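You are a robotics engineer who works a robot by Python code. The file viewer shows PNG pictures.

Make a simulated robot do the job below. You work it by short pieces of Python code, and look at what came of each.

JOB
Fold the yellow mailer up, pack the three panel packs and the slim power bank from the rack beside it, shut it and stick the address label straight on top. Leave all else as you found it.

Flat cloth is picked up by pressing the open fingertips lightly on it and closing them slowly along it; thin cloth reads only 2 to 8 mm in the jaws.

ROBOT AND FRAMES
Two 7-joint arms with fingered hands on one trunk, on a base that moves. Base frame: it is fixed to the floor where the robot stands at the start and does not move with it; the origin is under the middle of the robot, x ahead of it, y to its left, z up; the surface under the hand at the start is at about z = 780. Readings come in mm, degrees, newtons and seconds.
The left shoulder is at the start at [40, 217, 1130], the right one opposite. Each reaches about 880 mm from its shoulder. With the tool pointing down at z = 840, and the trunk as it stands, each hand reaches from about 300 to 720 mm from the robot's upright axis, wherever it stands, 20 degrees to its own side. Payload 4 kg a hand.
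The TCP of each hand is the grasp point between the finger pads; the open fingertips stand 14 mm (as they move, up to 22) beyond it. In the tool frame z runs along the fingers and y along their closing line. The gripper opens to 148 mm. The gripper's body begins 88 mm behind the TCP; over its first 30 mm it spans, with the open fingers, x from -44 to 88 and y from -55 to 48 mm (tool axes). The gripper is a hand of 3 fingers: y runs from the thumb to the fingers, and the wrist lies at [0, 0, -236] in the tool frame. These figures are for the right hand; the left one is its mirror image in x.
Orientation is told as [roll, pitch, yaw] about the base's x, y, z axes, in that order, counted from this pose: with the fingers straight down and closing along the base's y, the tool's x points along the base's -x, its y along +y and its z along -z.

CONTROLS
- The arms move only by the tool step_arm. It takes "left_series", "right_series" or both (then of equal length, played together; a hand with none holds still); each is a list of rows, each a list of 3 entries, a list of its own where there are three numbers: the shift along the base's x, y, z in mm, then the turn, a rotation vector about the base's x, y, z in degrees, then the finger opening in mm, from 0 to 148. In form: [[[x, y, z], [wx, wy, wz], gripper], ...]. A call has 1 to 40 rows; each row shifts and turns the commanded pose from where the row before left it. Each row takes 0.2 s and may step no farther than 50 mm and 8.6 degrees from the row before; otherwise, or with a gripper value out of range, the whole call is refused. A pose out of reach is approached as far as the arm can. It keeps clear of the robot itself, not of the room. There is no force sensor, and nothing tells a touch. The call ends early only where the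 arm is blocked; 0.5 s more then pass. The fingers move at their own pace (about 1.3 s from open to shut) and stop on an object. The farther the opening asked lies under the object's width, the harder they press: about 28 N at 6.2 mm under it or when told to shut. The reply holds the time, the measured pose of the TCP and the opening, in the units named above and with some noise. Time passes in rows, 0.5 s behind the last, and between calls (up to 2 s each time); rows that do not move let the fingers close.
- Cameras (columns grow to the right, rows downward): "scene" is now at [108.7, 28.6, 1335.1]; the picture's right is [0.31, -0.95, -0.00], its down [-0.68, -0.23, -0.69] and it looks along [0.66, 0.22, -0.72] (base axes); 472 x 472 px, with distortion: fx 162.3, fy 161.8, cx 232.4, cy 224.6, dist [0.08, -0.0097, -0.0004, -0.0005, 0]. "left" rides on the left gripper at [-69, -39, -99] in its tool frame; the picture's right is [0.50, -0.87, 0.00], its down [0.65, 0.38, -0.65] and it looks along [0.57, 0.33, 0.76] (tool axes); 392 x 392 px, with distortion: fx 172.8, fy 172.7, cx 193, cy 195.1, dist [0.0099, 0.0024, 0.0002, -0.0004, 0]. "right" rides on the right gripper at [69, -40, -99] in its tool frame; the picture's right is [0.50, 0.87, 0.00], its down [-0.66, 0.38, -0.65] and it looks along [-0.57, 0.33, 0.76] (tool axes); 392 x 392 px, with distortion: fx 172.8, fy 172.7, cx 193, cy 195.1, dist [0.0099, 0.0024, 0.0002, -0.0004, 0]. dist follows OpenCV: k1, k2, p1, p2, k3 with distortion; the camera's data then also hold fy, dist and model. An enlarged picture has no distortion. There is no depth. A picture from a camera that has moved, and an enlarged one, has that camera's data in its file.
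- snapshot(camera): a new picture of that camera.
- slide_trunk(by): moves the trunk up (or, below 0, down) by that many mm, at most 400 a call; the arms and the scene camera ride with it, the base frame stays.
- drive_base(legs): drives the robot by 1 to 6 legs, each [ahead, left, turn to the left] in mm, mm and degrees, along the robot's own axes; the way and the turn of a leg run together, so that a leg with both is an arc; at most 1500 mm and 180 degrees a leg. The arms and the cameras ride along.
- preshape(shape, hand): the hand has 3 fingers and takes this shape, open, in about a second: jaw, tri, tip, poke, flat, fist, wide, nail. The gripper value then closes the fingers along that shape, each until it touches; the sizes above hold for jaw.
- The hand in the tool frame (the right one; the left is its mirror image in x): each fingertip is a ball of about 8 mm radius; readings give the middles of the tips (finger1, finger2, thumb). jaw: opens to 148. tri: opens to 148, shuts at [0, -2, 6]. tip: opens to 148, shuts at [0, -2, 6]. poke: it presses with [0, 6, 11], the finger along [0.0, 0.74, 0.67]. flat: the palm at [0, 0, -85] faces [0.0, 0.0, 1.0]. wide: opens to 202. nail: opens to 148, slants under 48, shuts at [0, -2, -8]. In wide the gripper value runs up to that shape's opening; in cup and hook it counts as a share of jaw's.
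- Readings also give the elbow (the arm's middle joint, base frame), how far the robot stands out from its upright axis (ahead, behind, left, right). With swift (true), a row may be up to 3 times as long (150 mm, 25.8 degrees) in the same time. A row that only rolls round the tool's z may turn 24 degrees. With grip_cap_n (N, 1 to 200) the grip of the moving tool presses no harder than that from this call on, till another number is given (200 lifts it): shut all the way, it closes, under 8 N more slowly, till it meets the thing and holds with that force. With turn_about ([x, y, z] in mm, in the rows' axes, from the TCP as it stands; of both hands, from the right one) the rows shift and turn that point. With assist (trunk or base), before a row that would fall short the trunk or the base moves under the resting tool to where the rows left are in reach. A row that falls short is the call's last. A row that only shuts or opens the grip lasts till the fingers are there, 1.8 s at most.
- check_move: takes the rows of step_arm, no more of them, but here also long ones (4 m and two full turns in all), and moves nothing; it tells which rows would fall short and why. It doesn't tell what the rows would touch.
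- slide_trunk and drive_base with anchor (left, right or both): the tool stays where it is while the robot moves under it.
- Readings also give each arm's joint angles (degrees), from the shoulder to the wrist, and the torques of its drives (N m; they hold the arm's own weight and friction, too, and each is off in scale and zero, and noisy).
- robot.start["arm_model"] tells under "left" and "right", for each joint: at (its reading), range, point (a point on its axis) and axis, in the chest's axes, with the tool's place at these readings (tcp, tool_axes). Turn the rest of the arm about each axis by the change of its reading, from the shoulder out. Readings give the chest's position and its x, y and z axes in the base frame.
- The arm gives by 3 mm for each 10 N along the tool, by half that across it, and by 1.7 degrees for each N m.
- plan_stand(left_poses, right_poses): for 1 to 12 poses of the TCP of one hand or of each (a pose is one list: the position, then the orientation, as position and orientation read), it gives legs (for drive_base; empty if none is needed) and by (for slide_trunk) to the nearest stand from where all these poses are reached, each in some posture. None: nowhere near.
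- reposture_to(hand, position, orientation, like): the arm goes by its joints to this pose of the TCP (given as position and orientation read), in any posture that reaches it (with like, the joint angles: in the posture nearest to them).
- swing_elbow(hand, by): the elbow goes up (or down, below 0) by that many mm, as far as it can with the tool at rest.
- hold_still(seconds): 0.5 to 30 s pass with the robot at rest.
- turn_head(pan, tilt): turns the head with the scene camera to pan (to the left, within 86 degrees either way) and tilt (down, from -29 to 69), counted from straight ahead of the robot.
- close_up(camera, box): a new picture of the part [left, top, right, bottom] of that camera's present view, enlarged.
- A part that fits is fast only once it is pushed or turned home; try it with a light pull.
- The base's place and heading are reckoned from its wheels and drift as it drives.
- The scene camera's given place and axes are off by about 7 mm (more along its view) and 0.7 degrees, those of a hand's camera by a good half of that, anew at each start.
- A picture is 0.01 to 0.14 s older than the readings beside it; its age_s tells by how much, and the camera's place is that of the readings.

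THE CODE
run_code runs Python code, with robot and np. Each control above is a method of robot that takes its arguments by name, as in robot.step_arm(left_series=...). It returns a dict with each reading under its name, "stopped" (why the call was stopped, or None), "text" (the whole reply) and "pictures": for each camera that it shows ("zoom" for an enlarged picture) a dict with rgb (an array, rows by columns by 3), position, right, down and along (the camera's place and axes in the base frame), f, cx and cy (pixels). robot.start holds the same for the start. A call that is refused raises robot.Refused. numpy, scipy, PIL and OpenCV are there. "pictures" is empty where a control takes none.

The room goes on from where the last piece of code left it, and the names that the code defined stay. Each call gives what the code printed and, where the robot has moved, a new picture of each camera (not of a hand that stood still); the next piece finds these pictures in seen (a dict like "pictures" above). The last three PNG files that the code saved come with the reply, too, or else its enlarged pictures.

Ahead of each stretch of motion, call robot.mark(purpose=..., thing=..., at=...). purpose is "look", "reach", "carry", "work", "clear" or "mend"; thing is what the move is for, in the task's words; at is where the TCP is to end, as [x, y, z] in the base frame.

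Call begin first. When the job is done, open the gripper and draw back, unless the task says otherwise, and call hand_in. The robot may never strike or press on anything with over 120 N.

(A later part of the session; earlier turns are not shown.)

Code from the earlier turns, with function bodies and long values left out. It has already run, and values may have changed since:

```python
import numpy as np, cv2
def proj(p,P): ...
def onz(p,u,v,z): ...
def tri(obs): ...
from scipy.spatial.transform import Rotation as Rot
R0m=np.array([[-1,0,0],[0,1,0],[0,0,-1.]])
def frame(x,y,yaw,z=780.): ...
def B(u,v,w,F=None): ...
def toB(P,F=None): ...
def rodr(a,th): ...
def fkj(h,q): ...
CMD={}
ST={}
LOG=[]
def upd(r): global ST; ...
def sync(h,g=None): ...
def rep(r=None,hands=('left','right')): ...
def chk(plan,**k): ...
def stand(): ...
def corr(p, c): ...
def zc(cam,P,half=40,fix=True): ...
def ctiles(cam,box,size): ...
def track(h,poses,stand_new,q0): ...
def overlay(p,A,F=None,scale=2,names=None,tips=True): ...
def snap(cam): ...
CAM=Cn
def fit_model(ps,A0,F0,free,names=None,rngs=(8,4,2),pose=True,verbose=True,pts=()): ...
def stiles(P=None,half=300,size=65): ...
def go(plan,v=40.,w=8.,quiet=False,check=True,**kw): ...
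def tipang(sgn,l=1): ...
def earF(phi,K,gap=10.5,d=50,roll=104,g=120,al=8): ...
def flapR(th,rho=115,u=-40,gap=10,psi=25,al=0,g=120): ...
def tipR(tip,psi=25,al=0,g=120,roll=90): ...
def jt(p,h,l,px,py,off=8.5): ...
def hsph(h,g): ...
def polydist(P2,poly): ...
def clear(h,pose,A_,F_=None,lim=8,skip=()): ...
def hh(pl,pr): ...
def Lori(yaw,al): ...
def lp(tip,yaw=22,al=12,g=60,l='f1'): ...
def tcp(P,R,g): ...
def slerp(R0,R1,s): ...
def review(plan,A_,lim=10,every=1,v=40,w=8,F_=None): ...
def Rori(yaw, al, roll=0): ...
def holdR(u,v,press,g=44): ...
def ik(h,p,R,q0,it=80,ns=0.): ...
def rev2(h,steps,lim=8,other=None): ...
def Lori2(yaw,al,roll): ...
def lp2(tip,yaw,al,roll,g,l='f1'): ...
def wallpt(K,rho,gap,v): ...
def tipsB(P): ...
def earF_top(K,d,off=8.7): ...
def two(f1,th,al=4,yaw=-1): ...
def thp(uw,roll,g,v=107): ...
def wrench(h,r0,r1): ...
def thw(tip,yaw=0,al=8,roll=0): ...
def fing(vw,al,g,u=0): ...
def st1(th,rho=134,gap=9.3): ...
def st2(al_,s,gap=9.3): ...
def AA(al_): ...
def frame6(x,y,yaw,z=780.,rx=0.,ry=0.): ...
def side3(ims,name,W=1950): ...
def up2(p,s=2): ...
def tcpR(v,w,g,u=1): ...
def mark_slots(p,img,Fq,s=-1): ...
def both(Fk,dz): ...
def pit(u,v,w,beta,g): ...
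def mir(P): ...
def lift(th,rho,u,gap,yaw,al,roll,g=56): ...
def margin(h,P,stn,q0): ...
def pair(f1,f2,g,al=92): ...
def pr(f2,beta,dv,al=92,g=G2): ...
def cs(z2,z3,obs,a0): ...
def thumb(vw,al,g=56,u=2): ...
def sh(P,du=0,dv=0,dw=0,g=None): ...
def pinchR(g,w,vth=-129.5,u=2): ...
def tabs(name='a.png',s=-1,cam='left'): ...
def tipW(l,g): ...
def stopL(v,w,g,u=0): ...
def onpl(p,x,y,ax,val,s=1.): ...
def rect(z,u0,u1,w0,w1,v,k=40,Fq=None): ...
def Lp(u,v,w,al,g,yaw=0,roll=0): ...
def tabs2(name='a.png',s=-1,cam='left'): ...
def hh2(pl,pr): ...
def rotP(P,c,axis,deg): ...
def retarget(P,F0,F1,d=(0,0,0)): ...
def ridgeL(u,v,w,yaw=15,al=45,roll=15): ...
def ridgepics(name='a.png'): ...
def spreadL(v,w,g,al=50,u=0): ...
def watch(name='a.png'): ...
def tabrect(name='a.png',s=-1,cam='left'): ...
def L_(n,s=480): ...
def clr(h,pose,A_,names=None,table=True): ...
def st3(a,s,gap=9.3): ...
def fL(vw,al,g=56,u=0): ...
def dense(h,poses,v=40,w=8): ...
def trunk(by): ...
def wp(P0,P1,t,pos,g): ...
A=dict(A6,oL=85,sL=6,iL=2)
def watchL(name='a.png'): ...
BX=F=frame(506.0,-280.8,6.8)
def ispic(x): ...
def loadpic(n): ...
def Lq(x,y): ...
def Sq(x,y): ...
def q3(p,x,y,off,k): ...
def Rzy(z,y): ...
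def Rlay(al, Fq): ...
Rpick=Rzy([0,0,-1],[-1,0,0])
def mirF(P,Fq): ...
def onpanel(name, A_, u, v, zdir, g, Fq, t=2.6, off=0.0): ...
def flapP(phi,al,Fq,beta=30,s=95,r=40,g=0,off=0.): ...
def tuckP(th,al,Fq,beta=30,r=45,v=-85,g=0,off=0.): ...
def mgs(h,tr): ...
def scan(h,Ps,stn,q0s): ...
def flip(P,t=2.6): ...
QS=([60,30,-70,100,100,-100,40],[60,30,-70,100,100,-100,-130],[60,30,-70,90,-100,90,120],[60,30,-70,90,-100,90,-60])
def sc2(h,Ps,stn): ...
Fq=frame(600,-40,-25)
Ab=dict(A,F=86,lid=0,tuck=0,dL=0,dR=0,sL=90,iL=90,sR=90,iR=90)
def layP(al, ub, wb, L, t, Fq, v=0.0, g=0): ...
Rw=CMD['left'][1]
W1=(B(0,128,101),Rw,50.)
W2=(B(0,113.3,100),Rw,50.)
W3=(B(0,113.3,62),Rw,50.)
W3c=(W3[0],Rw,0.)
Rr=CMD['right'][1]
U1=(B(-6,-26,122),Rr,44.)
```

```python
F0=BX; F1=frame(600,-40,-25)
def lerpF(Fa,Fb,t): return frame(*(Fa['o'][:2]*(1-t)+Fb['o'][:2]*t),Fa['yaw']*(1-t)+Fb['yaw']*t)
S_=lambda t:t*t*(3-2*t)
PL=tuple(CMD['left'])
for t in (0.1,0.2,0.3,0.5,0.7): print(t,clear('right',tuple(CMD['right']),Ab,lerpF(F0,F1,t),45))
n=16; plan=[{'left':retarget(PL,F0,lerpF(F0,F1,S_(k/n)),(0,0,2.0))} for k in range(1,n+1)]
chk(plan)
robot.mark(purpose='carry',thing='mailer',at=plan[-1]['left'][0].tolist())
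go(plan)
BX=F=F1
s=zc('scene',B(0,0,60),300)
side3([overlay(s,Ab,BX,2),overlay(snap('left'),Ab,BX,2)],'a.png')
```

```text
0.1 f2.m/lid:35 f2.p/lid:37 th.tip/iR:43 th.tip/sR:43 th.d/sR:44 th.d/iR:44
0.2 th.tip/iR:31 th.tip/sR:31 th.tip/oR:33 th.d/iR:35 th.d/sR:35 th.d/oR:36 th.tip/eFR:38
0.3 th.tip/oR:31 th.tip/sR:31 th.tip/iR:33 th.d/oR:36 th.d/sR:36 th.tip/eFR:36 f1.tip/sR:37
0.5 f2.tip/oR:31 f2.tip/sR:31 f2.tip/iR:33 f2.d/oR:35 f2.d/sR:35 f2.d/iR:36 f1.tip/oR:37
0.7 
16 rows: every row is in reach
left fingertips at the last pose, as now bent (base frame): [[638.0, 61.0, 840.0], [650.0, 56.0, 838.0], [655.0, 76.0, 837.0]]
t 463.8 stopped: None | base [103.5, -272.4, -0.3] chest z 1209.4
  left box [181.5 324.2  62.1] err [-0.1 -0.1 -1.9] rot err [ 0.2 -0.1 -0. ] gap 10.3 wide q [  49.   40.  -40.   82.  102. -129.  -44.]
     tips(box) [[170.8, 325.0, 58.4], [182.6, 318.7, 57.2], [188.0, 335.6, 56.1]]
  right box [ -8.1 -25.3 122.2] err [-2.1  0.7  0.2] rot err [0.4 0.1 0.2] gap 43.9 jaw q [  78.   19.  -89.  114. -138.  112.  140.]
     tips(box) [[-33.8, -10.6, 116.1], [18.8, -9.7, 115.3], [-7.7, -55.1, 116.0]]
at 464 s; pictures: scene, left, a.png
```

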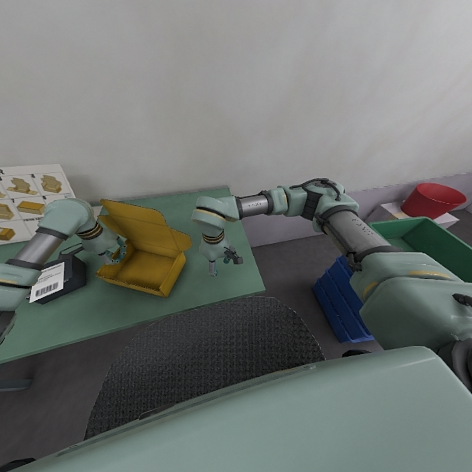

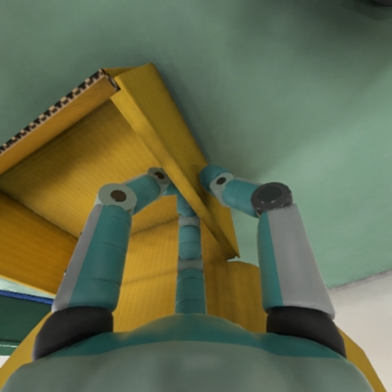

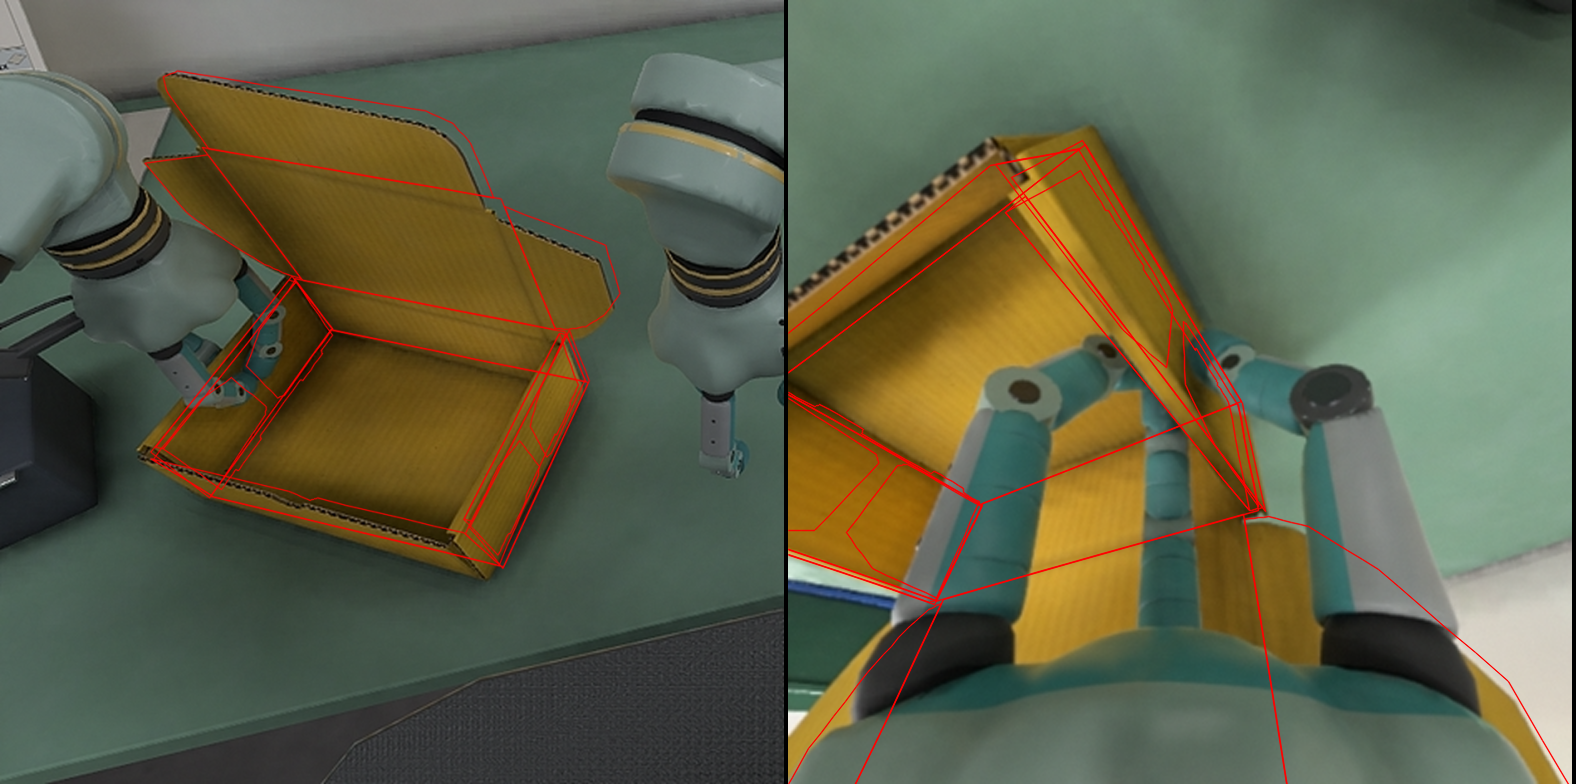

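```python
ts=stiles(B(20,0,100),300); tl=ctiles('left',[0,0,392,392],98)
A2,F2=fit_model([ts,tl],Ab,frame(595,-37,-25.5),['F','lid','tuck','dL','dR'],names=['F','K','lid','tuck','dL','dR','oL','oR','base'],rngs=(10,6,3,2))
BX=F=F2; A=A2
G1=frame(122,200,-22,0); bx,by,bh=ST['robot x, y, heading']; G0=frame(bx,by,bh,0)
RdyR_=sh(tuckP(0,0,BX,g=50),0,-120,20); RdyL_=(np.array([700,683,990.]),Rpick,50.)
RdyR=retarget(RdyR_,G1,G0); RdyL=retarget(RdyL_,G1,G0)
print(np.round(RdyR[0]),np.round(RdyL[0]))
tr=track('right',[RdyR[:2]],stand(),[60,30,-70,100,147,-91,53]); print(tr)
L1=sh(CMD['left'],0,0,-1,50); L2=sh(L1,0,0,60)
planL=[{'left':L2,'v':35},{'left':RdyL,'v':45}]
chk(planL)
```

```text
fit {'F': 86.5, 'lid': 0.2, 'tuck': -0.3, 'dL': -1.0, 'dR': -1.0} [595.  -35.2 780. ] -27.2 n {'F': 22, 'K': 1, 'tuck': 29, 'dL': 16, 'dR': 23, 'oL': 12, 'oR': 17, 'base': 2} med 0.28
[ 689. -533. 1074.] [462. 390. 990.]
[(True, array([  70.8,   48.6,  -55.1,   64.5,  157.9, -100.7,   49.5]), array([ 286.1, -475.2,  -67.6]))]
11 rows: every row is in reach
left fingertips at the last pose, as now bent (base frame): [[455.0, 398.0, 986.0], [460.0, 385.0, 985.0], [476.0, 396.0, 984.0]]
(**given)
at 464 s; pictures: scene, 3254_zoom.png, 3255_zoom.png, 3256_zoom.png
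```

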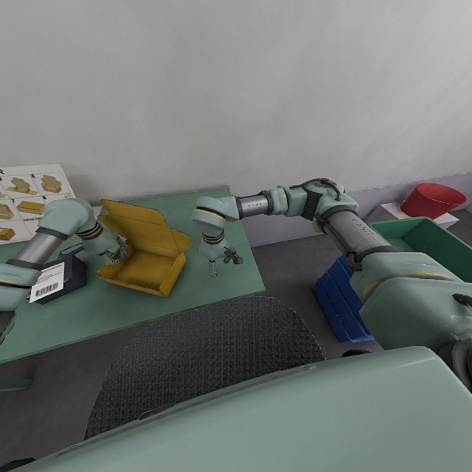

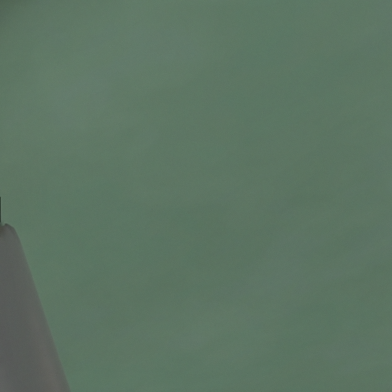

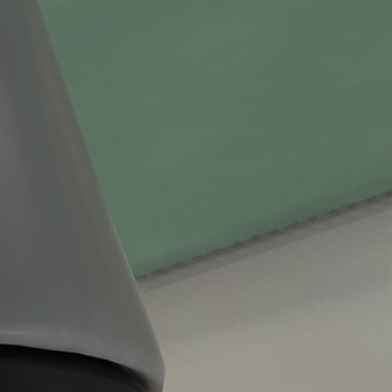

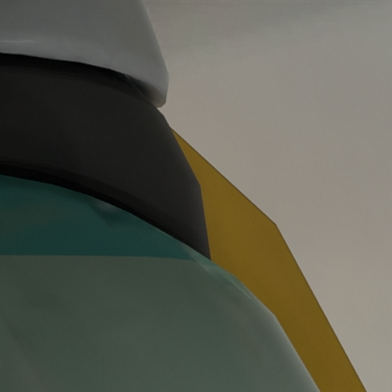

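```python
def fkw(h,q,stn=None):
    Fs=frame(*(stn or stand())); pp,RR,pts,ax=fkj(h,q); return Fs['o']+Fs['R']@pp,Fs['R']@RR,Fs['o']+pts@Fs['R'].T
def R2o(R): return Rot.from_matrix(R@R0m.T).as_euler('xyz',degrees=True).tolist()
q0=np.array(ST['right_joint angles'])
for dv,dw,be in ((-120,20,30),(-130,40,40)):
    RdyR_=sh(tuckP(0,0,BX,beta=be,g=50),-15,dv,dw); RdyR=retarget(RdyR_,G1,G0)
    m,q1=margin('right',RdyR,stand(),[60,30,-70,100,147,-91,53]); print(m,np.round(q1))
    for t in np.linspace(0,1,9):
        p,R,pts=fkw('right',q0*(1-t)+q1*t); print('  ',np.round(p),np.round(R[:,2],1),clear('right',(p,R,44.),A,BX,80))
```

```text
17.26705191986707 [  57.   39.  -19.   70.  147. -123.   71.]
   [ 500. -306.  907.] [ 0.  0. -1.] f2.m/dR:49 f2.p/dR:52 f2.d/dR:62 palm/dR:73 f2.tip/dR:78
   [ 464. -213.  972.] [-0.3  0.5 -0.8] f2.m/dR:71 f2.p/dR:72
   [ 501. -152. 1115.] [-0.3  0.9 -0.3] 
   [ 630. -184. 1254.] [0.1 1.  0.3] 
   [ 785. -305. 1290.] [0.6 0.7 0.4] 
   [ 872. -433. 1211.] [0.9 0.4 0. ] 
   [ 855. -498. 1104.] [ 0.8  0.4 -0.4] 
   [ 770. -512. 1056.] [ 0.4  0.7 -0.6] 
   [ 674. -532. 1074.] [ 0.1  0.9 -0.5] 
16.82626415247168 [  66.   43.  -31.   71.  147. -123.   75.]
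   [ 500. -306.  907.] [ 0.  0. -1.] f2.m/dR:49 f2.p/dR:52 f2.d/dR:62 palm/dR:73 f2.tip/dR:78
   [ 466. -220.  968.] [-0.3  0.5 -0.8] f2.m/dR:66 f2.p/dR:67
   [ 501. -158. 1105.] [-0.3  0.9 -0.3] f2.m/tuck:78
   [ 626. -182. 1243.] [0.1 1.  0.2] 
   [ 779. -295. 1289.] [0.6 0.7 0.3] 
   [ 868. -425. 1226.] [0.9 0.4 0. ] 
   [ 854. -500. 1127.] [ 0.8  0.4 -0.5] 
   [ 770. -522. 1078.] [ 0.4  0.6 -0.7] 
   [ 674. -541. 1095.] [ 0.1  0.8 -0.6]
at 464 s; pictures: none, as the robot has not moved
```

```python
RdyR_=sh(tuckP(0,0,BX,beta=35,g=50),-25,-120,25); RdyR=retarget(RdyR_,G1,G0)
m,q1=margin('right',RdyR,stand(),[60,30,-70,100,147,-91,53]); print(m,np.round(q1),np.round(RdyR[0]))
Pm=(np.array([545,-545,1010.]),CMD['right'][1],50.)
ok,qm,_=track('right',dense('right',[Pm]),stand(),q0)[-1]; print(ok,np.round(qm))
for t in np.linspace(0,1,7):
    p,R,pts=fkw('right',qm*(1-t)+q1*t); print('  ',np.round(p),clear('right',(p,R,50.),A,BX,150)[:40])
robot.mark(purpose='clear',thing='mailer',at=L2[0].tolist())
go([{'left':L1}],quiet=True)
robot.mark(purpose='reach',thing='blue panel pack',at=RdyL[0].tolist())
pr=CMD['right']; mid=(pr[0]*0.85+Pm[0]*0.15,pr[1],50.)
go([{'left':L2,'right':mid,'v':35},{'left':RdyL,'right':Pm,'v':45}])
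```

```text
17.804251926334473 [  59.   42.  -25.   75.  146. -121.   74.] [ 664. -530. 1079.]
True [ 101.   53.  -98.  115. -118.  107.  109.]
   [ 545. -545. 1010.] 
   [ 563. -376. 1103.] 
   [ 652. -337. 1286.] 
   [ 791. -456. 1356.] 
   [ 856. -563. 1241.] 
   [ 789. -556. 1107.] 
   [ 664. -530. 1079.] 
t 468.0 stopped: None | base [103.5, -272.4, -0.3] chest z 1209.7
  left box [-312.5  318.5  208.4] err [ 0.1  1.  -1.6] rot err [ 0.3  0.1 -0.1] gap 50.8 wide q [  22.   78.   -0.   76.  125. -138. -120.]
     tips(box) [[-344.4, 324.0, 203.1], [-302.4, 286.5, 202.0], [-290.7, 343.7, 202.1]]
  right box [ 189.3 -474.6  229.1] err [ 0.8  1.7 -0.9] rot err [0.3 0.3 0.2] gap 50.7 jaw q [  93.   54.  -87.  115. -124.  115.  105.]
     tips(box) [[157.8, -478.0, 223.3], [204.0, -443.4, 223.2], [208.4, -501.1, 223.2]]
at 468 s; pictures: scene, right, left
```

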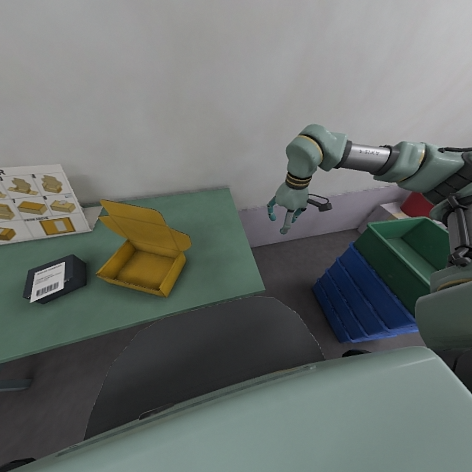

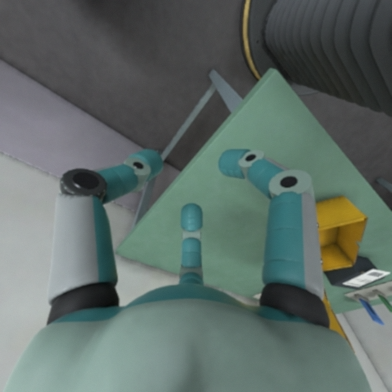

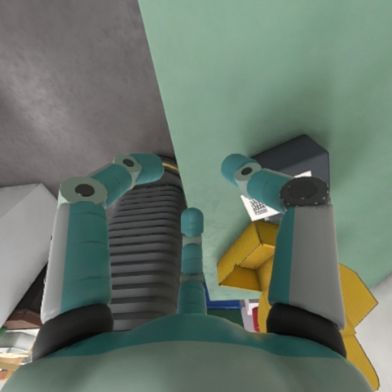

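```python
card=ctiles('scene',[0,160,100,250],45)
c=robot.close_up(camera='scene',box=[0,160,96,256])['pictures']['zoom']
c2=robot.close_up(camera='scene',box=[0,200,45,245])['pictures']['zoom']; c3=robot.close_up(camera='scene',box=[35,200,85,250])['pictures']['zoom']
side3([up2(c),up2(c3)],'a.png')
labA=[zc('scene',np.array([600,245,855.]),110),zc('left',np.array([600,245,855.]),110)]
side3([up2(labA[0]),up2(labA[1])],'b.png')
ts=stiles(B(20,0,100),300)
A2,F2=fit_model([ts],A,BX,['F','K','lid','tuck','dL','dR'],names=['F','K','lid','tuck','dL','dR','oL','oR','base'],rngs=(6,3,2))
```

```text
fit {'F': 85.7, 'K': 90.5, 'lid': -0.2, 'tuck': 0.6, 'dL': -0.8, 'dR': -0.8} [596.6 -33.6 780. ] -27.3 n {'F': 18, 'tuck': 29, 'dL': 17, 'dR': 17, 'oL': 16, 'oR': 12} med 0.21
at 468 s; pictures: a.png, b.png
```

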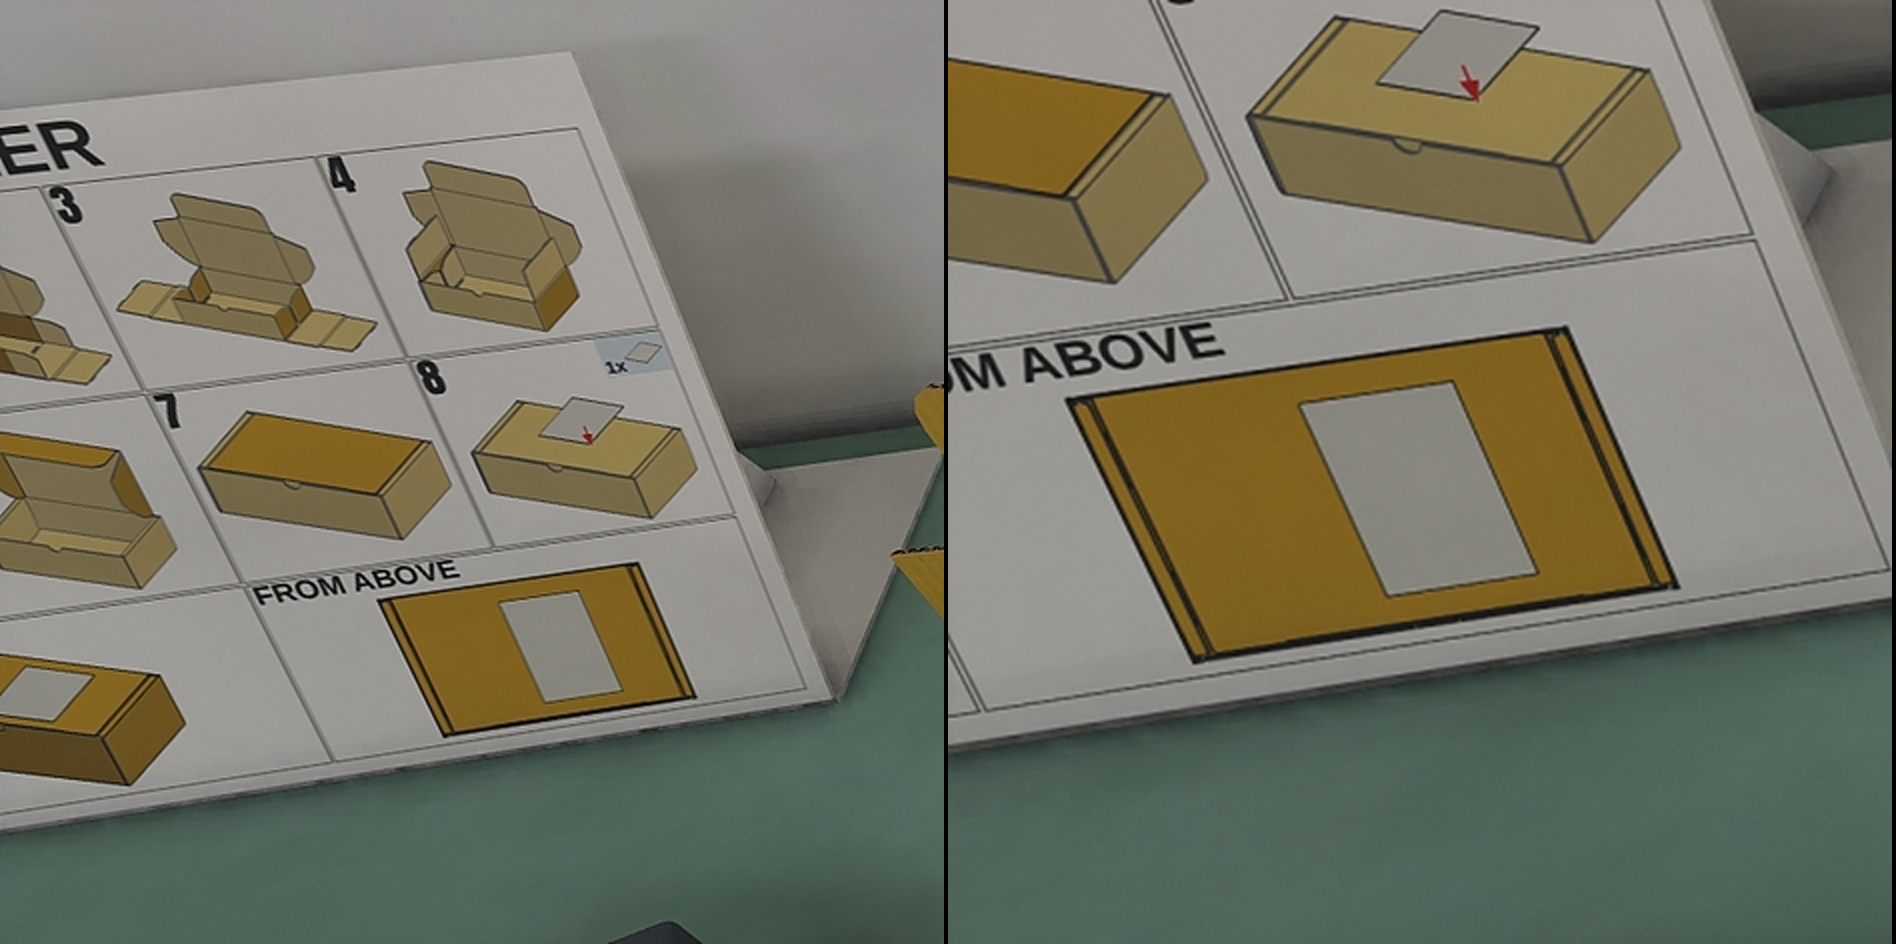

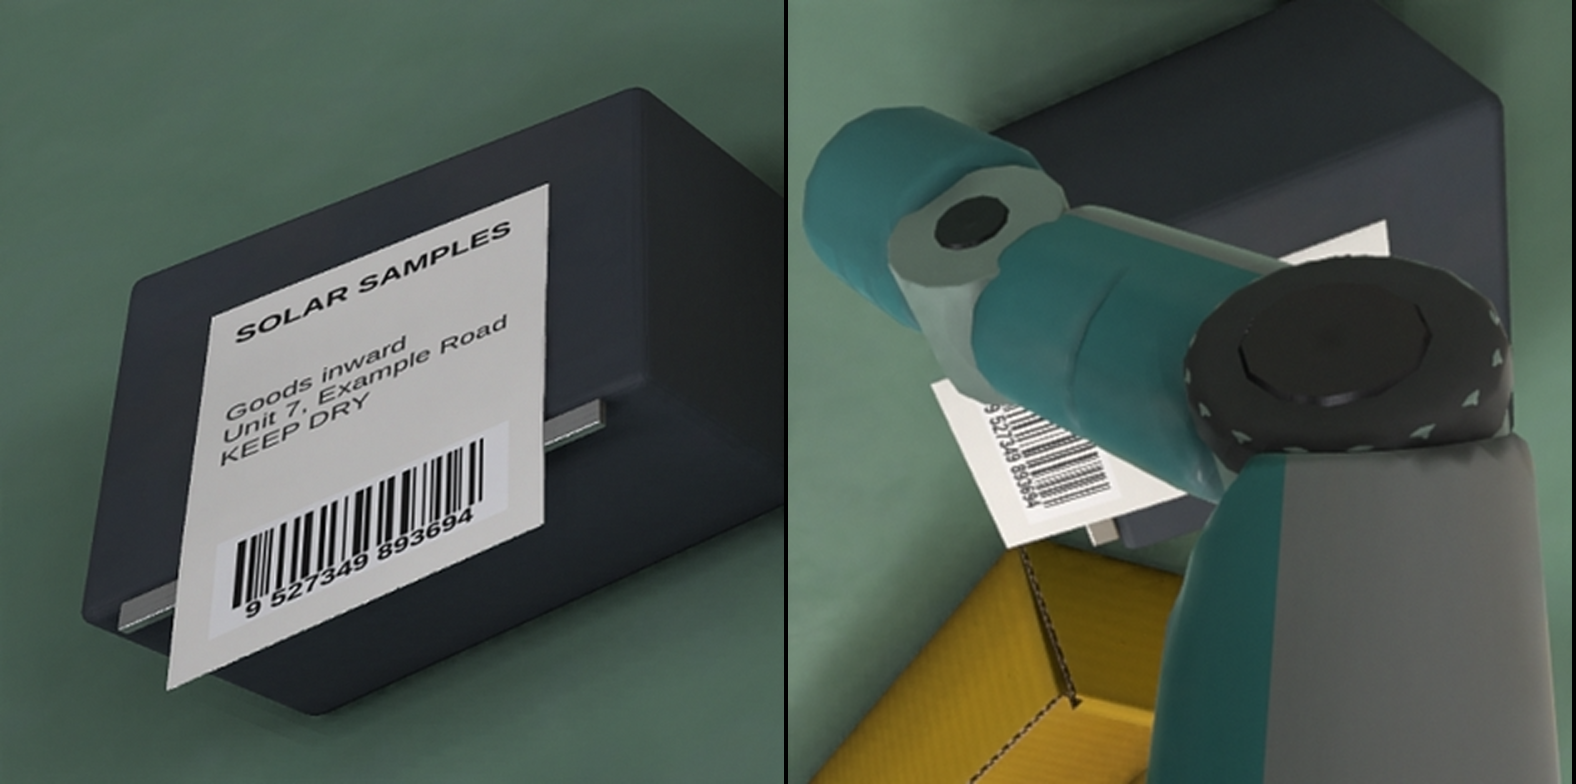

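```python
H=cv2.getPerspectiveTransform(np.float32([(1067,398),(1566,326),(1678,587),(1196,662)]),np.float32([(78,122),(78,-122),(-78,-122),(-78,122)]))
print(cv2.perspectiveTransform(np.float32([[(1298,404),(1454,380),(1537,573),(1387,597)]]),H)[0])
BX=F=F2; A=A2
robot.mark(purpose='reach',thing='lid of the mailer',at=RdyR_[0].tolist())
try:
    r=upd(robot.reposture_to(hand='right',position=RdyR[0].tolist(),orientation=R2o(RdyR[1]),like=q1.tolist())); LOG.append(r)
    CMD['right']=[RdyR[0],RdyR[1],50.]; rep(); print(r['text'][:300])
except robot.Refused as e: print('refused',e)
```

```text
[[ 56.7  18.6]
 [ 57.3 -58.6]
 [-57.4 -57.3]
 [-57.9  18.8]]
t 475.5 stopped: None | base [103.5, -272.4, -0.3] chest z 1208.0
  left box [-313.8  315.4  208. ] err [ 0.   0.5 -2. ] rot err [ 0.3  0.  -0.1] gap 50.8 wide q [  22.   78.   -0.   76.  125. -138. -120.]
     tips(box) [[-345.8, 320.8, 202.6], [-303.7, 283.3, 201.6], [-292.1, 340.6, 201.7]]
  right box [ 288.7 -411.1  298.9] err [ 0.8 -0.8 -0.3] rot err [-0.1 -0.1  0.1] gap 50.8 jaw q [  59.   43.  -25.   76.  147. -120.   73.]
     tips(box) [[295.0, -386.1, 318.2], [309.2, -416.1, 271.0], [256.7, -419.2, 295.2]]
time_s: 475.5
left_position: [462.2, 390.5, 988.0]
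left_orientation: [-0.2, -0.2, 111.6]
left_finger_gap: 50.8
left_shape: wide
left_fingertips: [[-27.6, 16.9, 5.4], [28.7, 17.5, 6.2], [-0.2, -33.3, 6.4]]
left_joint angles: [22.2, 77.7, -0.2, 75.7, 125.1, -138.3, -120.0]
left_joint torques: [6.9, 18
at 475 s; pictures: scene, right
```

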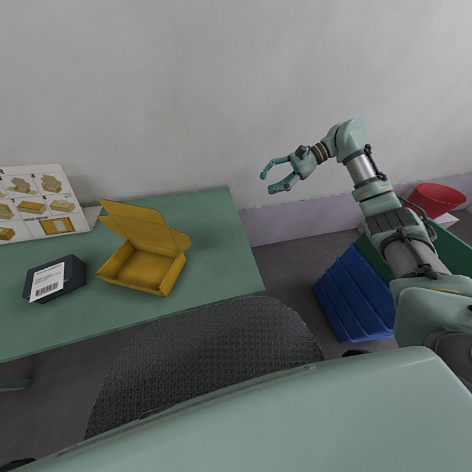

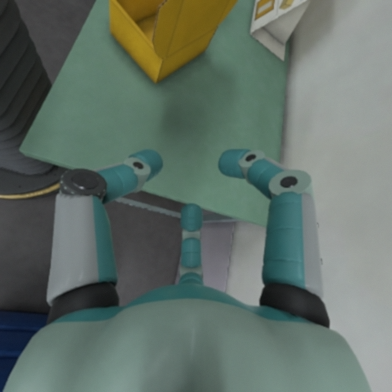

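```python
def drive(x,y,hd,**kw):
    bx,by,bh=ST['robot x, y, heading']; Ga=frame(bx,by,bh,0); th=np.radians(hd-bh)
    d=Ga['R'].T@np.array([x-bx,y-by,0]); b=rodr([0,0,1],-th/2)@d/np.sinc(th/2/np.pi)
    r=upd(robot.drive_base(legs=[[float(b[0]),float(b[1]),float(hd-bh)]],**kw)); LOG.append(r)
    Gb=frame(*ST['robot x, y, heading'],0)
    for h in ('left','right'):
        if kw.get('anchor') not in (h,'both'): CMD[h]=list(retarget(CMD[h],Ga,Gb))
    rep(); return r
robot.mark(purpose='reach',thing='blue panel pack',at=RdyL_[0].tolist())
r=drive(122,200,-22)
r=upd(robot.turn_head(pan=20,tilt=48)); print(r['stopped'])
```

```text
t 478.7 stopped: None | base [128.6, 201.8, -22.7] chest z 1206.7
  left box [-224.5  694.6  210.3] err [-1.5  9.3  0.3] rot err [ 0.4  0.  -0. ] gap 50.8 wide q [  22.   78.   -0.   76.  125. -138. -120.]
     tips(box) [[-251.9, 711.7, 205.0], [-227.3, 661.1, 203.8], [-194.8, 709.7, 204.0]]
  right box [  54.4 -204.7  297.6] err [-2.6  9.8 -1.6] rot err [-0.1  0.   0.1] gap 50.8 jaw q [  59.   43.  -25.   75.  147. -120.   73.]
     tips(box) [[69.8, -183.9, 316.9], [71.5, -217.1, 269.7], [21.8, -200.0, 293.9]]
None
at 480 s; pictures: scene, right, left
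```

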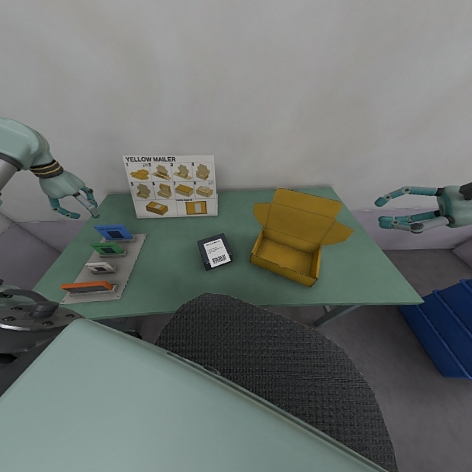

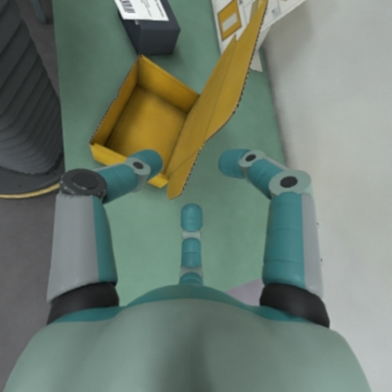

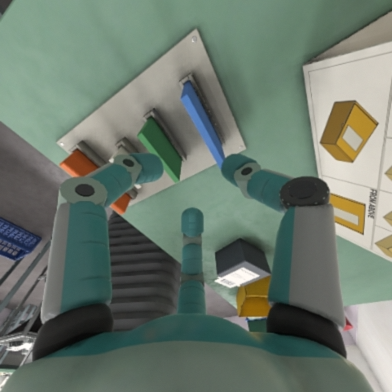

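```python
sync('left',50.); sync('right',50.)
print(ST['chest position'],ST['robot x, y, heading'])
ts=stiles(B(20,0,100),300); tr_=ctiles('right',[70,0,280,210],70)
A2,F2=fit_model([ts,tr_],A,BX,['F','K','lid','tuck','dL','dR'],names=['F','K','lid','tuck','dL','dR','oL','oR','base'],rngs=(12,6,3,2))
A3,F3=fit_model([ts],A2,F2,['F'],names=['F','K','lid','tuck','dL','dR','oL','oR','base'],rngs=(4,2))
A3,F3=fit_model([tr_],A2,F2,['F'],names=['F','K','lid','tuck','dL','dR','oL','oR','base'],rngs=(4,2))
rk=[zc('scene',np.array([680,690,850.]),120),zc('scene',np.array([530,690,830.]),120)]
rl=[corr(robot.close_up(camera='left',box=b)['pictures']['zoom'],CAM['left']) for b in ([130,70,245,185],[45,110,160,225])]
side3([up2(p) for p in rk],'a.png'); side3([up2(p) for p in rl],'b.png')
```

```text
[134.9, 206.5, 1207.9] [128.6, 201.8, -22.7]
fit {'F': 85.6, 'K': 88.5, 'lid': 2.8, 'tuck': -1.3, 'dL': -1.7, 'dR': -0.2} [594.7 -38.6 780. ] -27.9 n {'F': 38, 'tuck': 52, 'dL': 22, 'dR': 31, 'oL': 12, 'oR': 16, 'base': 1} med 0.41
fit {'F': 86.9} [595.3 -39.  780. ] -27.9 n {'F': 32, 'tuck': 29, 'dL': 17, 'dR': 17, 'oR': 6} med 0.3
fit {'F': 86.1} [593.7 -39.2 780. ] -27.9 n {'F': 20, 'tuck': 22, 'dL': 5, 'dR': 10, 'oL': 12, 'oR': 11, 'base': 1} med 0.21
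at 480 s; pictures: a.png, b.png
```

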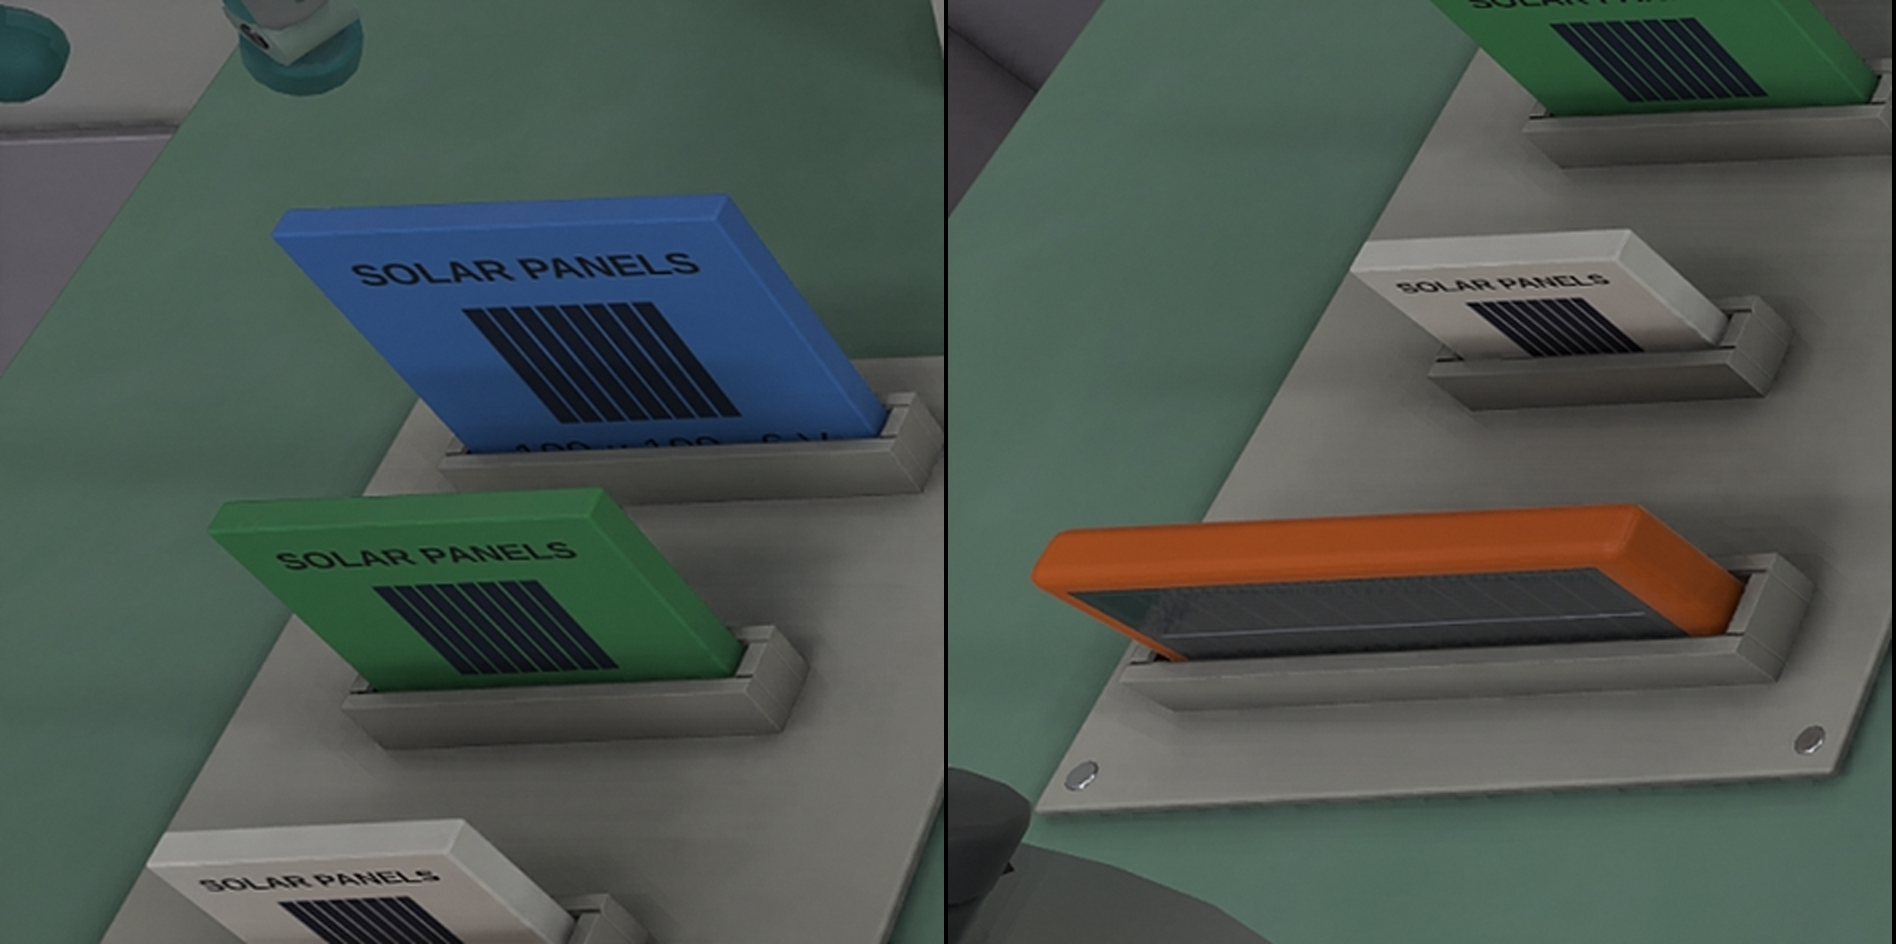

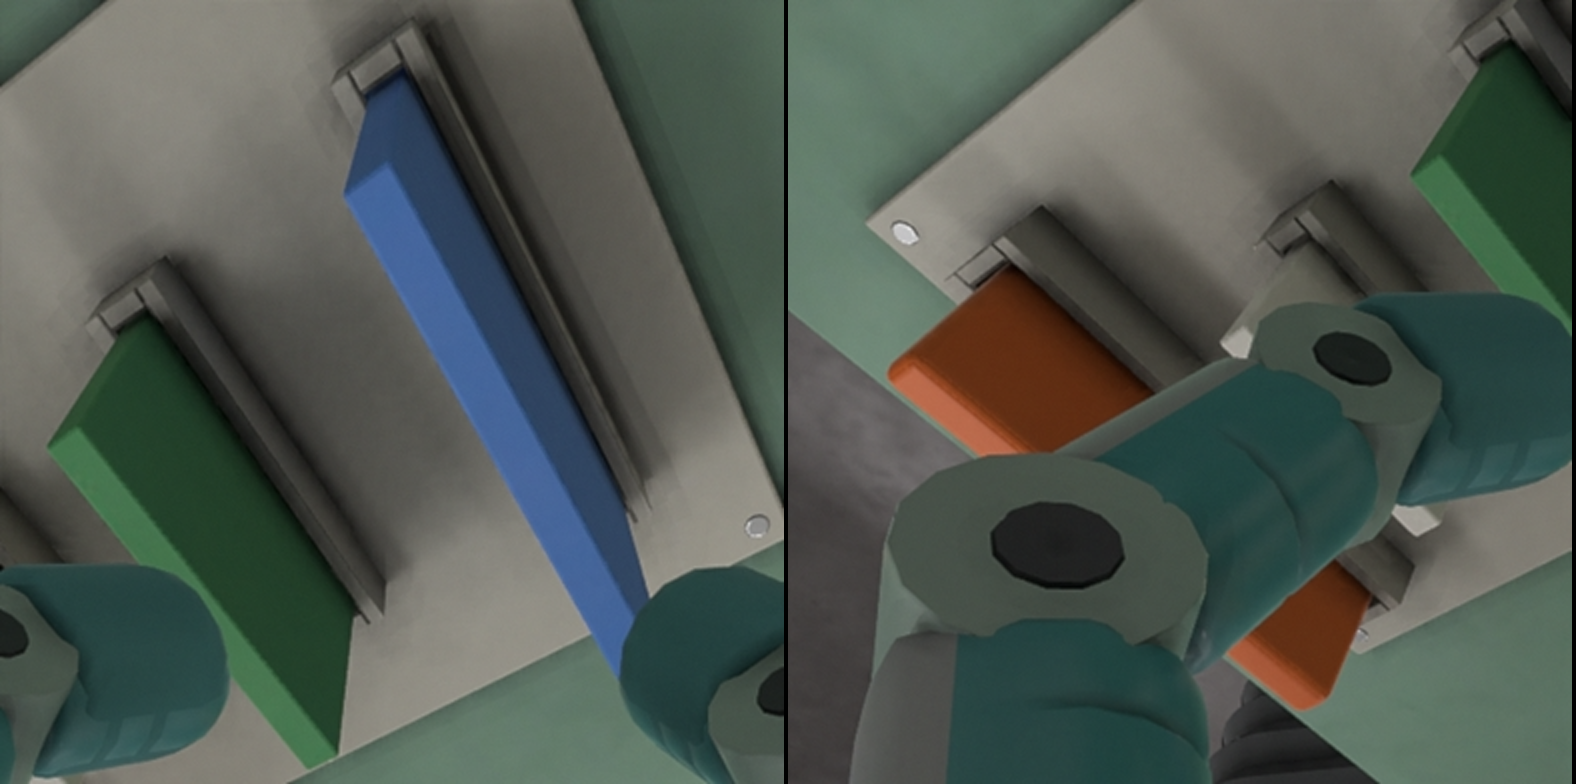

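```python
BX=F=frame(594.5,-39,-27.9); A=dict(A2,K=90,lid=1,tuck=0,dL=-1,dR=-1,F=86)
def S(i,x,y): return (rk[i],(x-948*i+.5)/2-.5,(y+.5)/2-.5)
def Lc(i,x,y): return (rl[i],(x-788*i+.5)/2-.5,(y+.5)/2-.5)
T={}
for n,a,b in [('blue LF',S(0,273,237),Lc(0,344,196)),('blue LB',S(0,288,210),Lc(0,388,162)),
 ('green LF',S(0,208,531),Lc(0,48,446)),('green LB',S(0,225,502),Lc(0,77,421)),('green RF',S(0,589,519),Lc(0,309,769)),('green RB',S(0,602,488),Lc(0,338,756)),
 ('white LF',S(1,1350,270),Lc(1,1220,343)),('white LB',S(1,1365,241),Lc(1,1245,323)),('white RF',S(1,1616,262),Lc(1,1422,535)),('white RB',S(1,1630,229),Lc(1,1441,521)),
 ('or LF',S(1,1030,578),Lc(1,886,377)),('or RF',S(1,1617,553),Lc(1,1305,712)),('or RB',S(1,1640,504),Lc(1,1331,698)),
 ('screw L',S(1,1081,776),Lc(1,904,233)),('screw R',S(1,1810,741),Lc(1,1362,635)),('plate',S(1,1833,771),Lc(1,1362,652)),
 ('slot white LF',S(1,1428,378),Lc(1,1254,247)),('slot blue LF',S(0,439,466),Lc(0,332,86))]:
    X,e=tri([a,b]); T[n]=X; print(n,np.round(X,1),np.round(e,1))
zt=(T['blue LF'][2]+T['blue LB'][2])/2
print('blue R',np.round(onz(*S(0,713,223),zt),1),np.round(onz(*S(0,726,194),zt),1))
```

```text
blue LF [726.6 734.1 892.6] [1.5 1.5]
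blue LB [734.9 734.4 893.2] [1.2 1.2]
green LF [652.1 724.8 872.2] [1.6 1.6]
green LB [660.3 725.4 872.2] [1.3 1.3]
green RF [651.4 637.4 871.8] [1.7 1.7]
green RB [659.7 637.5 872.7] [1.6 1.6]
white LF [576.5 714.  850.3] [1.6 1.6]
white LB [585.  714.7 849.9] [1.8 1.8]
white RF [576.6 648.3 849.3] [2.6 2.6]
white RB [585.1 649.1 850. ] [1.8 1.8]
or LF [500.1 747.7 848.7] [1.7 1.7]
or RF [499.7 614.7 848.5] [2.3 2.3]
or RB [511.3 615.  848.6] [1.9 1.9]
screw L [478.5 768.8 784.5] [1.7 1.7]
screw R [478.4 594.2 784.3] [2.4 2.4]
plate [471.2 587.  782.8] [2.1 2.1]
slot white LF [570.8 719.9 804. ] [1.7 1.7]
slot blue LF [721.6 740.1 805.4] [1.3 1.3]
blue R [724.  627.9 892.9] [733.7 628.5 892.9]
at 480 s; pictures: none, as the robot has not moved
```

```python
ITEM={'blue':dict(x=730.3,y=681.2,top=892.5,h=108,wd=106,t=8.5,name='blue panel pack'),'green':dict(x=656,y=681.3,top=872,h=87.5,wd=87.5,t=8.4,name='green panel pack'),
      'white':dict(x=580.8,y=681.4,top=850,h=66,wd=66,t=8.4,name='white panel pack'),'bank':dict(x=505.5,y=681.2,top=848.6,h=64,wd=133,t=11.5,name='power bank')}
def rdist(C,r,ub,wb,th,h,t):
    a=np.radians(th); e=np.array([-np.cos(a),np.sin(a)]); n=np.array([np.sin(a),np.cos(a)]); d=C-[ub,wb]; s=d@e; q=d@n
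    ds=np.maximum(np.maximum(-s,s-h),0); dq=np.maximum(np.maximum(-q,q-t),0); return (np.hypot(ds,dq)-r).min()
def handP(uf,wf,al,g,v=0.,Fq=None):
    Fq=Fq or BX; R=Rlay(al,Fq); return (B(uf,v,wf,Fq)-R@np.array([0,0.5*(g/2+8),6.]),R,float(g))
def simlay(path,it,ub,wb,th0,n=4):
    th=th0; prev=path[0]
    for P in path[1:]:
        for k in range(1,n+1):
            x=[prev[i]+(P[i]-prev[i])*k/n for i in range(4)]; pose=handP(*x); nm,C,r=hsph('left',x[3]); Q=toB(pose[0]+C@pose[1].T)[:,[0,2]]
            f=np.array([s.startswith('f1') for s in nm]); t_=np.array([s.startswith('th') for s in nm])
            while rdist(Q[f],r[f],ub,wb,th,it['h'],it['t'])<0 and th<80: th+=0.25
            while th>0 and rdist(Q[f],r[f],ub,wb,th-0.25,it['h'],it['t'])>0: th-=0.25
            print('   ',np.round(x).astype(int),'item',th,'thumb gap',round(rdist(Q[t_],r[t_],ub,wb,th,it['h'],it['t'])),clear('left',pose,A,BX,7))
        prev=P
def tipsAt(th,ub,wb,L):
    a=np.radians(th); return (ub-L*np.cos(a)-8*np.sin(a),wb+L*np.sin(a)-8*np.cos(a))
it=ITEM['blue']; u0,w0=tipsAt(42,66,2.6,88)
simlay([(u0,w0,42,9),(u0-4.5,w0-5,42,36),(-28,30,58,36),(-40,24,68,36),(-48,30,74,36),(-48,70,74,36)],it,66,2.6,42,3)
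```

```text
[-6 54 42 18] item 40.75 thumb gap 1 
    [-8 52 42 27] item 39.25 thumb gap 7 
    [-9 51 42 36] item 37.75 thumb gap 14 
    [-15  44  47  36] item 32.0 thumb gap 13 f1.p/F:6 f2.p/F:6
    [-22  37  53  36] item 27.0 thumb gap 9 f2.p/F:3 f1.p/F:3
    [-28  30  58  36] item 22.75 thumb gap 4 f2.p/F:0 f1.p/F:0 f1.m/F:5 f2.m/F:5
    [-32  28  61  36] item 21.0 thumb gap 2 f1.p/F:-1 f2.p/F:-1 f1.m/F:3 f2.m/F:3
    [-36  26  65  36] item 18.75 thumb gap 0 f1.p/F:-2 f2.p/F:-2 f1.m/F:1 f2.m/F:1
    [-40  24  68  36] item 16.75 thumb gap -2 f2.p/F:-3 f1.p/F:-3 f2.m/F:-1 f1.m/F:-1
    [-43  26  70  36] item 16.0 thumb gap -1 f1.p/F:-3 f2.p/F:-3 f2.m/F:-2 f1.m/F:-2
    [-45  28  72  36] item 15.5 thumb gap 0 f2.p/F:-3 f1.p/F:-3 f2.m/F:-3 f1.m/F:-3
    [-48  30  74  36] item 0.0 thumb gap 22 f2.p/F:-4 f1.p/F:-4 f1.m/F:-4 f2.m/F:-4
    [-48  43  74  36] item 0.0 thumb gap 35 f1.m/F:-1 f2.m/F:-1 f2.p/F:5 f1.p/F:5
    [-48  57  74  36] item 0.0 thumb gap 48 f1.m/F:6 f2.m/F:6
    [-48  70  74  36] item 0.0 thumb gap 62
at 480 s; pictures: none, as the robot has not moved
```

```python
def laypath(it,ub,wb,th0,the,al1,al2,g=42):
    L=it['h']-20; u0,w0=tipsAt(th0,ub,wb,L); a=np.radians(th0); dr=0.5*(g/2+8)-7
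    p1=(u0-dr*np.sin(a),w0-dr*np.cos(a),th0,g)
    ue,we=tipsAt(the,ub,wb,it['h']-3); um,wm=tipsAt((th0+the)/2-3,ub,wb,it['h']-13)
    return [(u0,w0,th0,12),p1,(um,wm,(th0+al1)/2-2,g),(ue,we,al1,g),(ue-12,we+3,al2,g),(ue-14,we+45,al2,g)]
LAY={'blue':(66,2.6,42,21,72,82),'green':(58,11.1,40,16,62,70),'white':(48,19.5,38,16,58,64),'bank':(46,27.9,37,16,55,60)}
for k in LAY:
    print(k); simlay(laypath(ITEM[k],*LAY[k]),ITEM[k],*LAY[k][:3],2)
```

```text
blue
    [-7 53 42 27] item 39.75 thumb gap 7 
    [-10  50  42  42] item 37.25 thumb gap 19 
    [-16  45  48  42] item 32.75 thumb gap 17 
    [-21  41  55  42] item 29.25 thumb gap 13 
    [-28  37  64  42] item 26.5 thumb gap 7 
    [-35  33  72  42] item 22.5 thumb gap 1 
    [-41  34  77  42] item 20.5 thumb gap 0 f2.m/F:7 f1.m/F:7
    [-47  36  82  42] item 0.0 thumb gap 23 f1.m/F:5 f2.m/F:5
    [-48  57  82  42] item 0.0 thumb gap 44 
    [-49  78  82  42] item 0.0 thumb gap 65 
green
    [-1 45 40 27] item 37.0 thumb gap 8 
    [-4 43 40 42] item 33.75 thumb gap 19 f1.p/F:6 f2.p/F:6
    [-8 39 44 42] item 29.25 thumb gap 17 f1.p/F:7 f2.p/F:7
    [-13  35  49  42] item 25.75 thumb gap 15 f1.p/F:6 f2.p/F:6
    [-19  31  56  42] item 22.0 thumb gap 9 f1.p/F:6 f2.p/F:6
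    [-25  27  62  42] item 17.75 thumb gap 4 f2.p/F:7 f1.p/F:7
    [-31  28  66  42] item 15.5 thumb gap 4 f2.p/F:5 f1.p/F:5
    [-37  30  70  42] item 0.0 thumb gap 17 f2.p/F:4 f1.p/F:4 f2.m/F:4 f1.m/F:4
    [-38  51  70  42] item 0.0 thumb gap 38 
    [-39  72  70  42] item 0.0 thumb gap 59 
white
    [ 5 39 38 27] item 33.5 thumb gap 8 f1.p/F:4 f2.p/F:4 palm/F:7
    [ 2 36 38 42] item 29.0 thumb gap 18 f1.p/F:4 f2.p/F:4 palm/F:7
    [-1 35 42 42] item 26.5 thumb gap 17 f2.p/F:7 f1.p/F:7
    [-4 34 46 42] item 24.5 thumb gap 16 
    [-9 31 52 42] item 21.5 thumb gap 11 
    [-15  29  58  42] item 17.75 thumb gap 7 
    [-21  31  61  42] item 15.25 thumb gap 7 
    [-27  32  64  42] item 0.0 thumb gap 15 
    [-28  53  64  42] item 0.0 thumb gap 36 
    [-29  74  64  42] item 0.0 thumb gap 57 
bank
    [ 4 45 37 27] item 32.25 thumb gap 5 f1.p/F:6 f2.p/F:6
    [ 2 42 37 42] item 27.5 thumb gap 15 f1.p/F:6 f2.p/F:6
    [-1 41 40 42] item 25.5 thumb gap 14 
    [-4 41 44 42] item 23.75 thumb gap 13 
    [-9 39 50 42] item 21.0 thumb gap 9 
    [-15  37  55  42] item 17.5 thumb gap 5 
    [-21  39  58  42] item 15.25 thumb gap 5 
    [-27  40  60  42] item 0.0 thumb gap 14 
    [-28  61  60  42] item 0.0 thumb gap 35 
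    [-29  82  60  42] item 0.0 thumb gap 56
at 480 s; pictures: none, as the robot has not moved
```

```python
Rp=rodr([0,0,1],np.radians(-0.5))@Rpick
def pickP(it,dz=0,g=50): return (np.array([it['x']-3.5,it['y'],it['top']-14+dz]),Rp,float(g))
it=ITEM['blue']
robot.mark(purpose='reach',thing=it['name'],at=pickP(it)[0].tolist())
go([{'left':pickP(it,45),'v':40},{'left':pickP(it),'v':25}])
def boxlines(p,it,dz=0,s=2):
    img=up2(p,s); c=np.array([it['x'],it['y'],it['top']+dz])
    Q=np.array([[sx*it['t']/2,sy*it['wd']/2,-sz*it['h']] for sx,sy,sz in ((-1,-1,0),(1,-1,0),(1,1,0),(-1,1,0),(-1,-1,0))])+c
    X=np.vstack([np.linspace(Q[i],Q[i+1],8) for i in range(4)]); uv,_=proj(p,X)
    cv2.polylines(img,[np.round((uv+.5)*s-.5).astype(np.int32)],False,(255,0,0),1,cv2.LINE_AA); return img
side3([boxlines(snap('left'),it),boxlines(zc('scene',np.array([720,681,880.]),110),it)],'a.png')
```

```text
t 482.3 stopped: None | base [128.6, 201.8, -22.7] chest z 1210.1
  left box [-219.4  695.7   98.2] err [ 0.6 -2.7 -0.3] rot err [-0.3 -0.  -0.2] gap 50.8 wide q [  17.   64.    7.   71.  104. -130. -132.]
     tips(box) [[-247.1, 712.5, 92.7], [-221.9, 662.1, 92.2], [-189.9, 711.0, 91.7]]
  right box [  55.5 -196.1  297.8] err [ 0.  -0.1  0.1] rot err [0. 0. 0.] gap 50.8 jaw q [  59.   43.  -25.   76.  147. -120.   73.]
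     tips(box) [[70.7, -175.2, 317.1], [72.8, -208.4, 269.9], [22.8, -191.8, 294.1]]
at 482 s; pictures: scene, left, a.png
```

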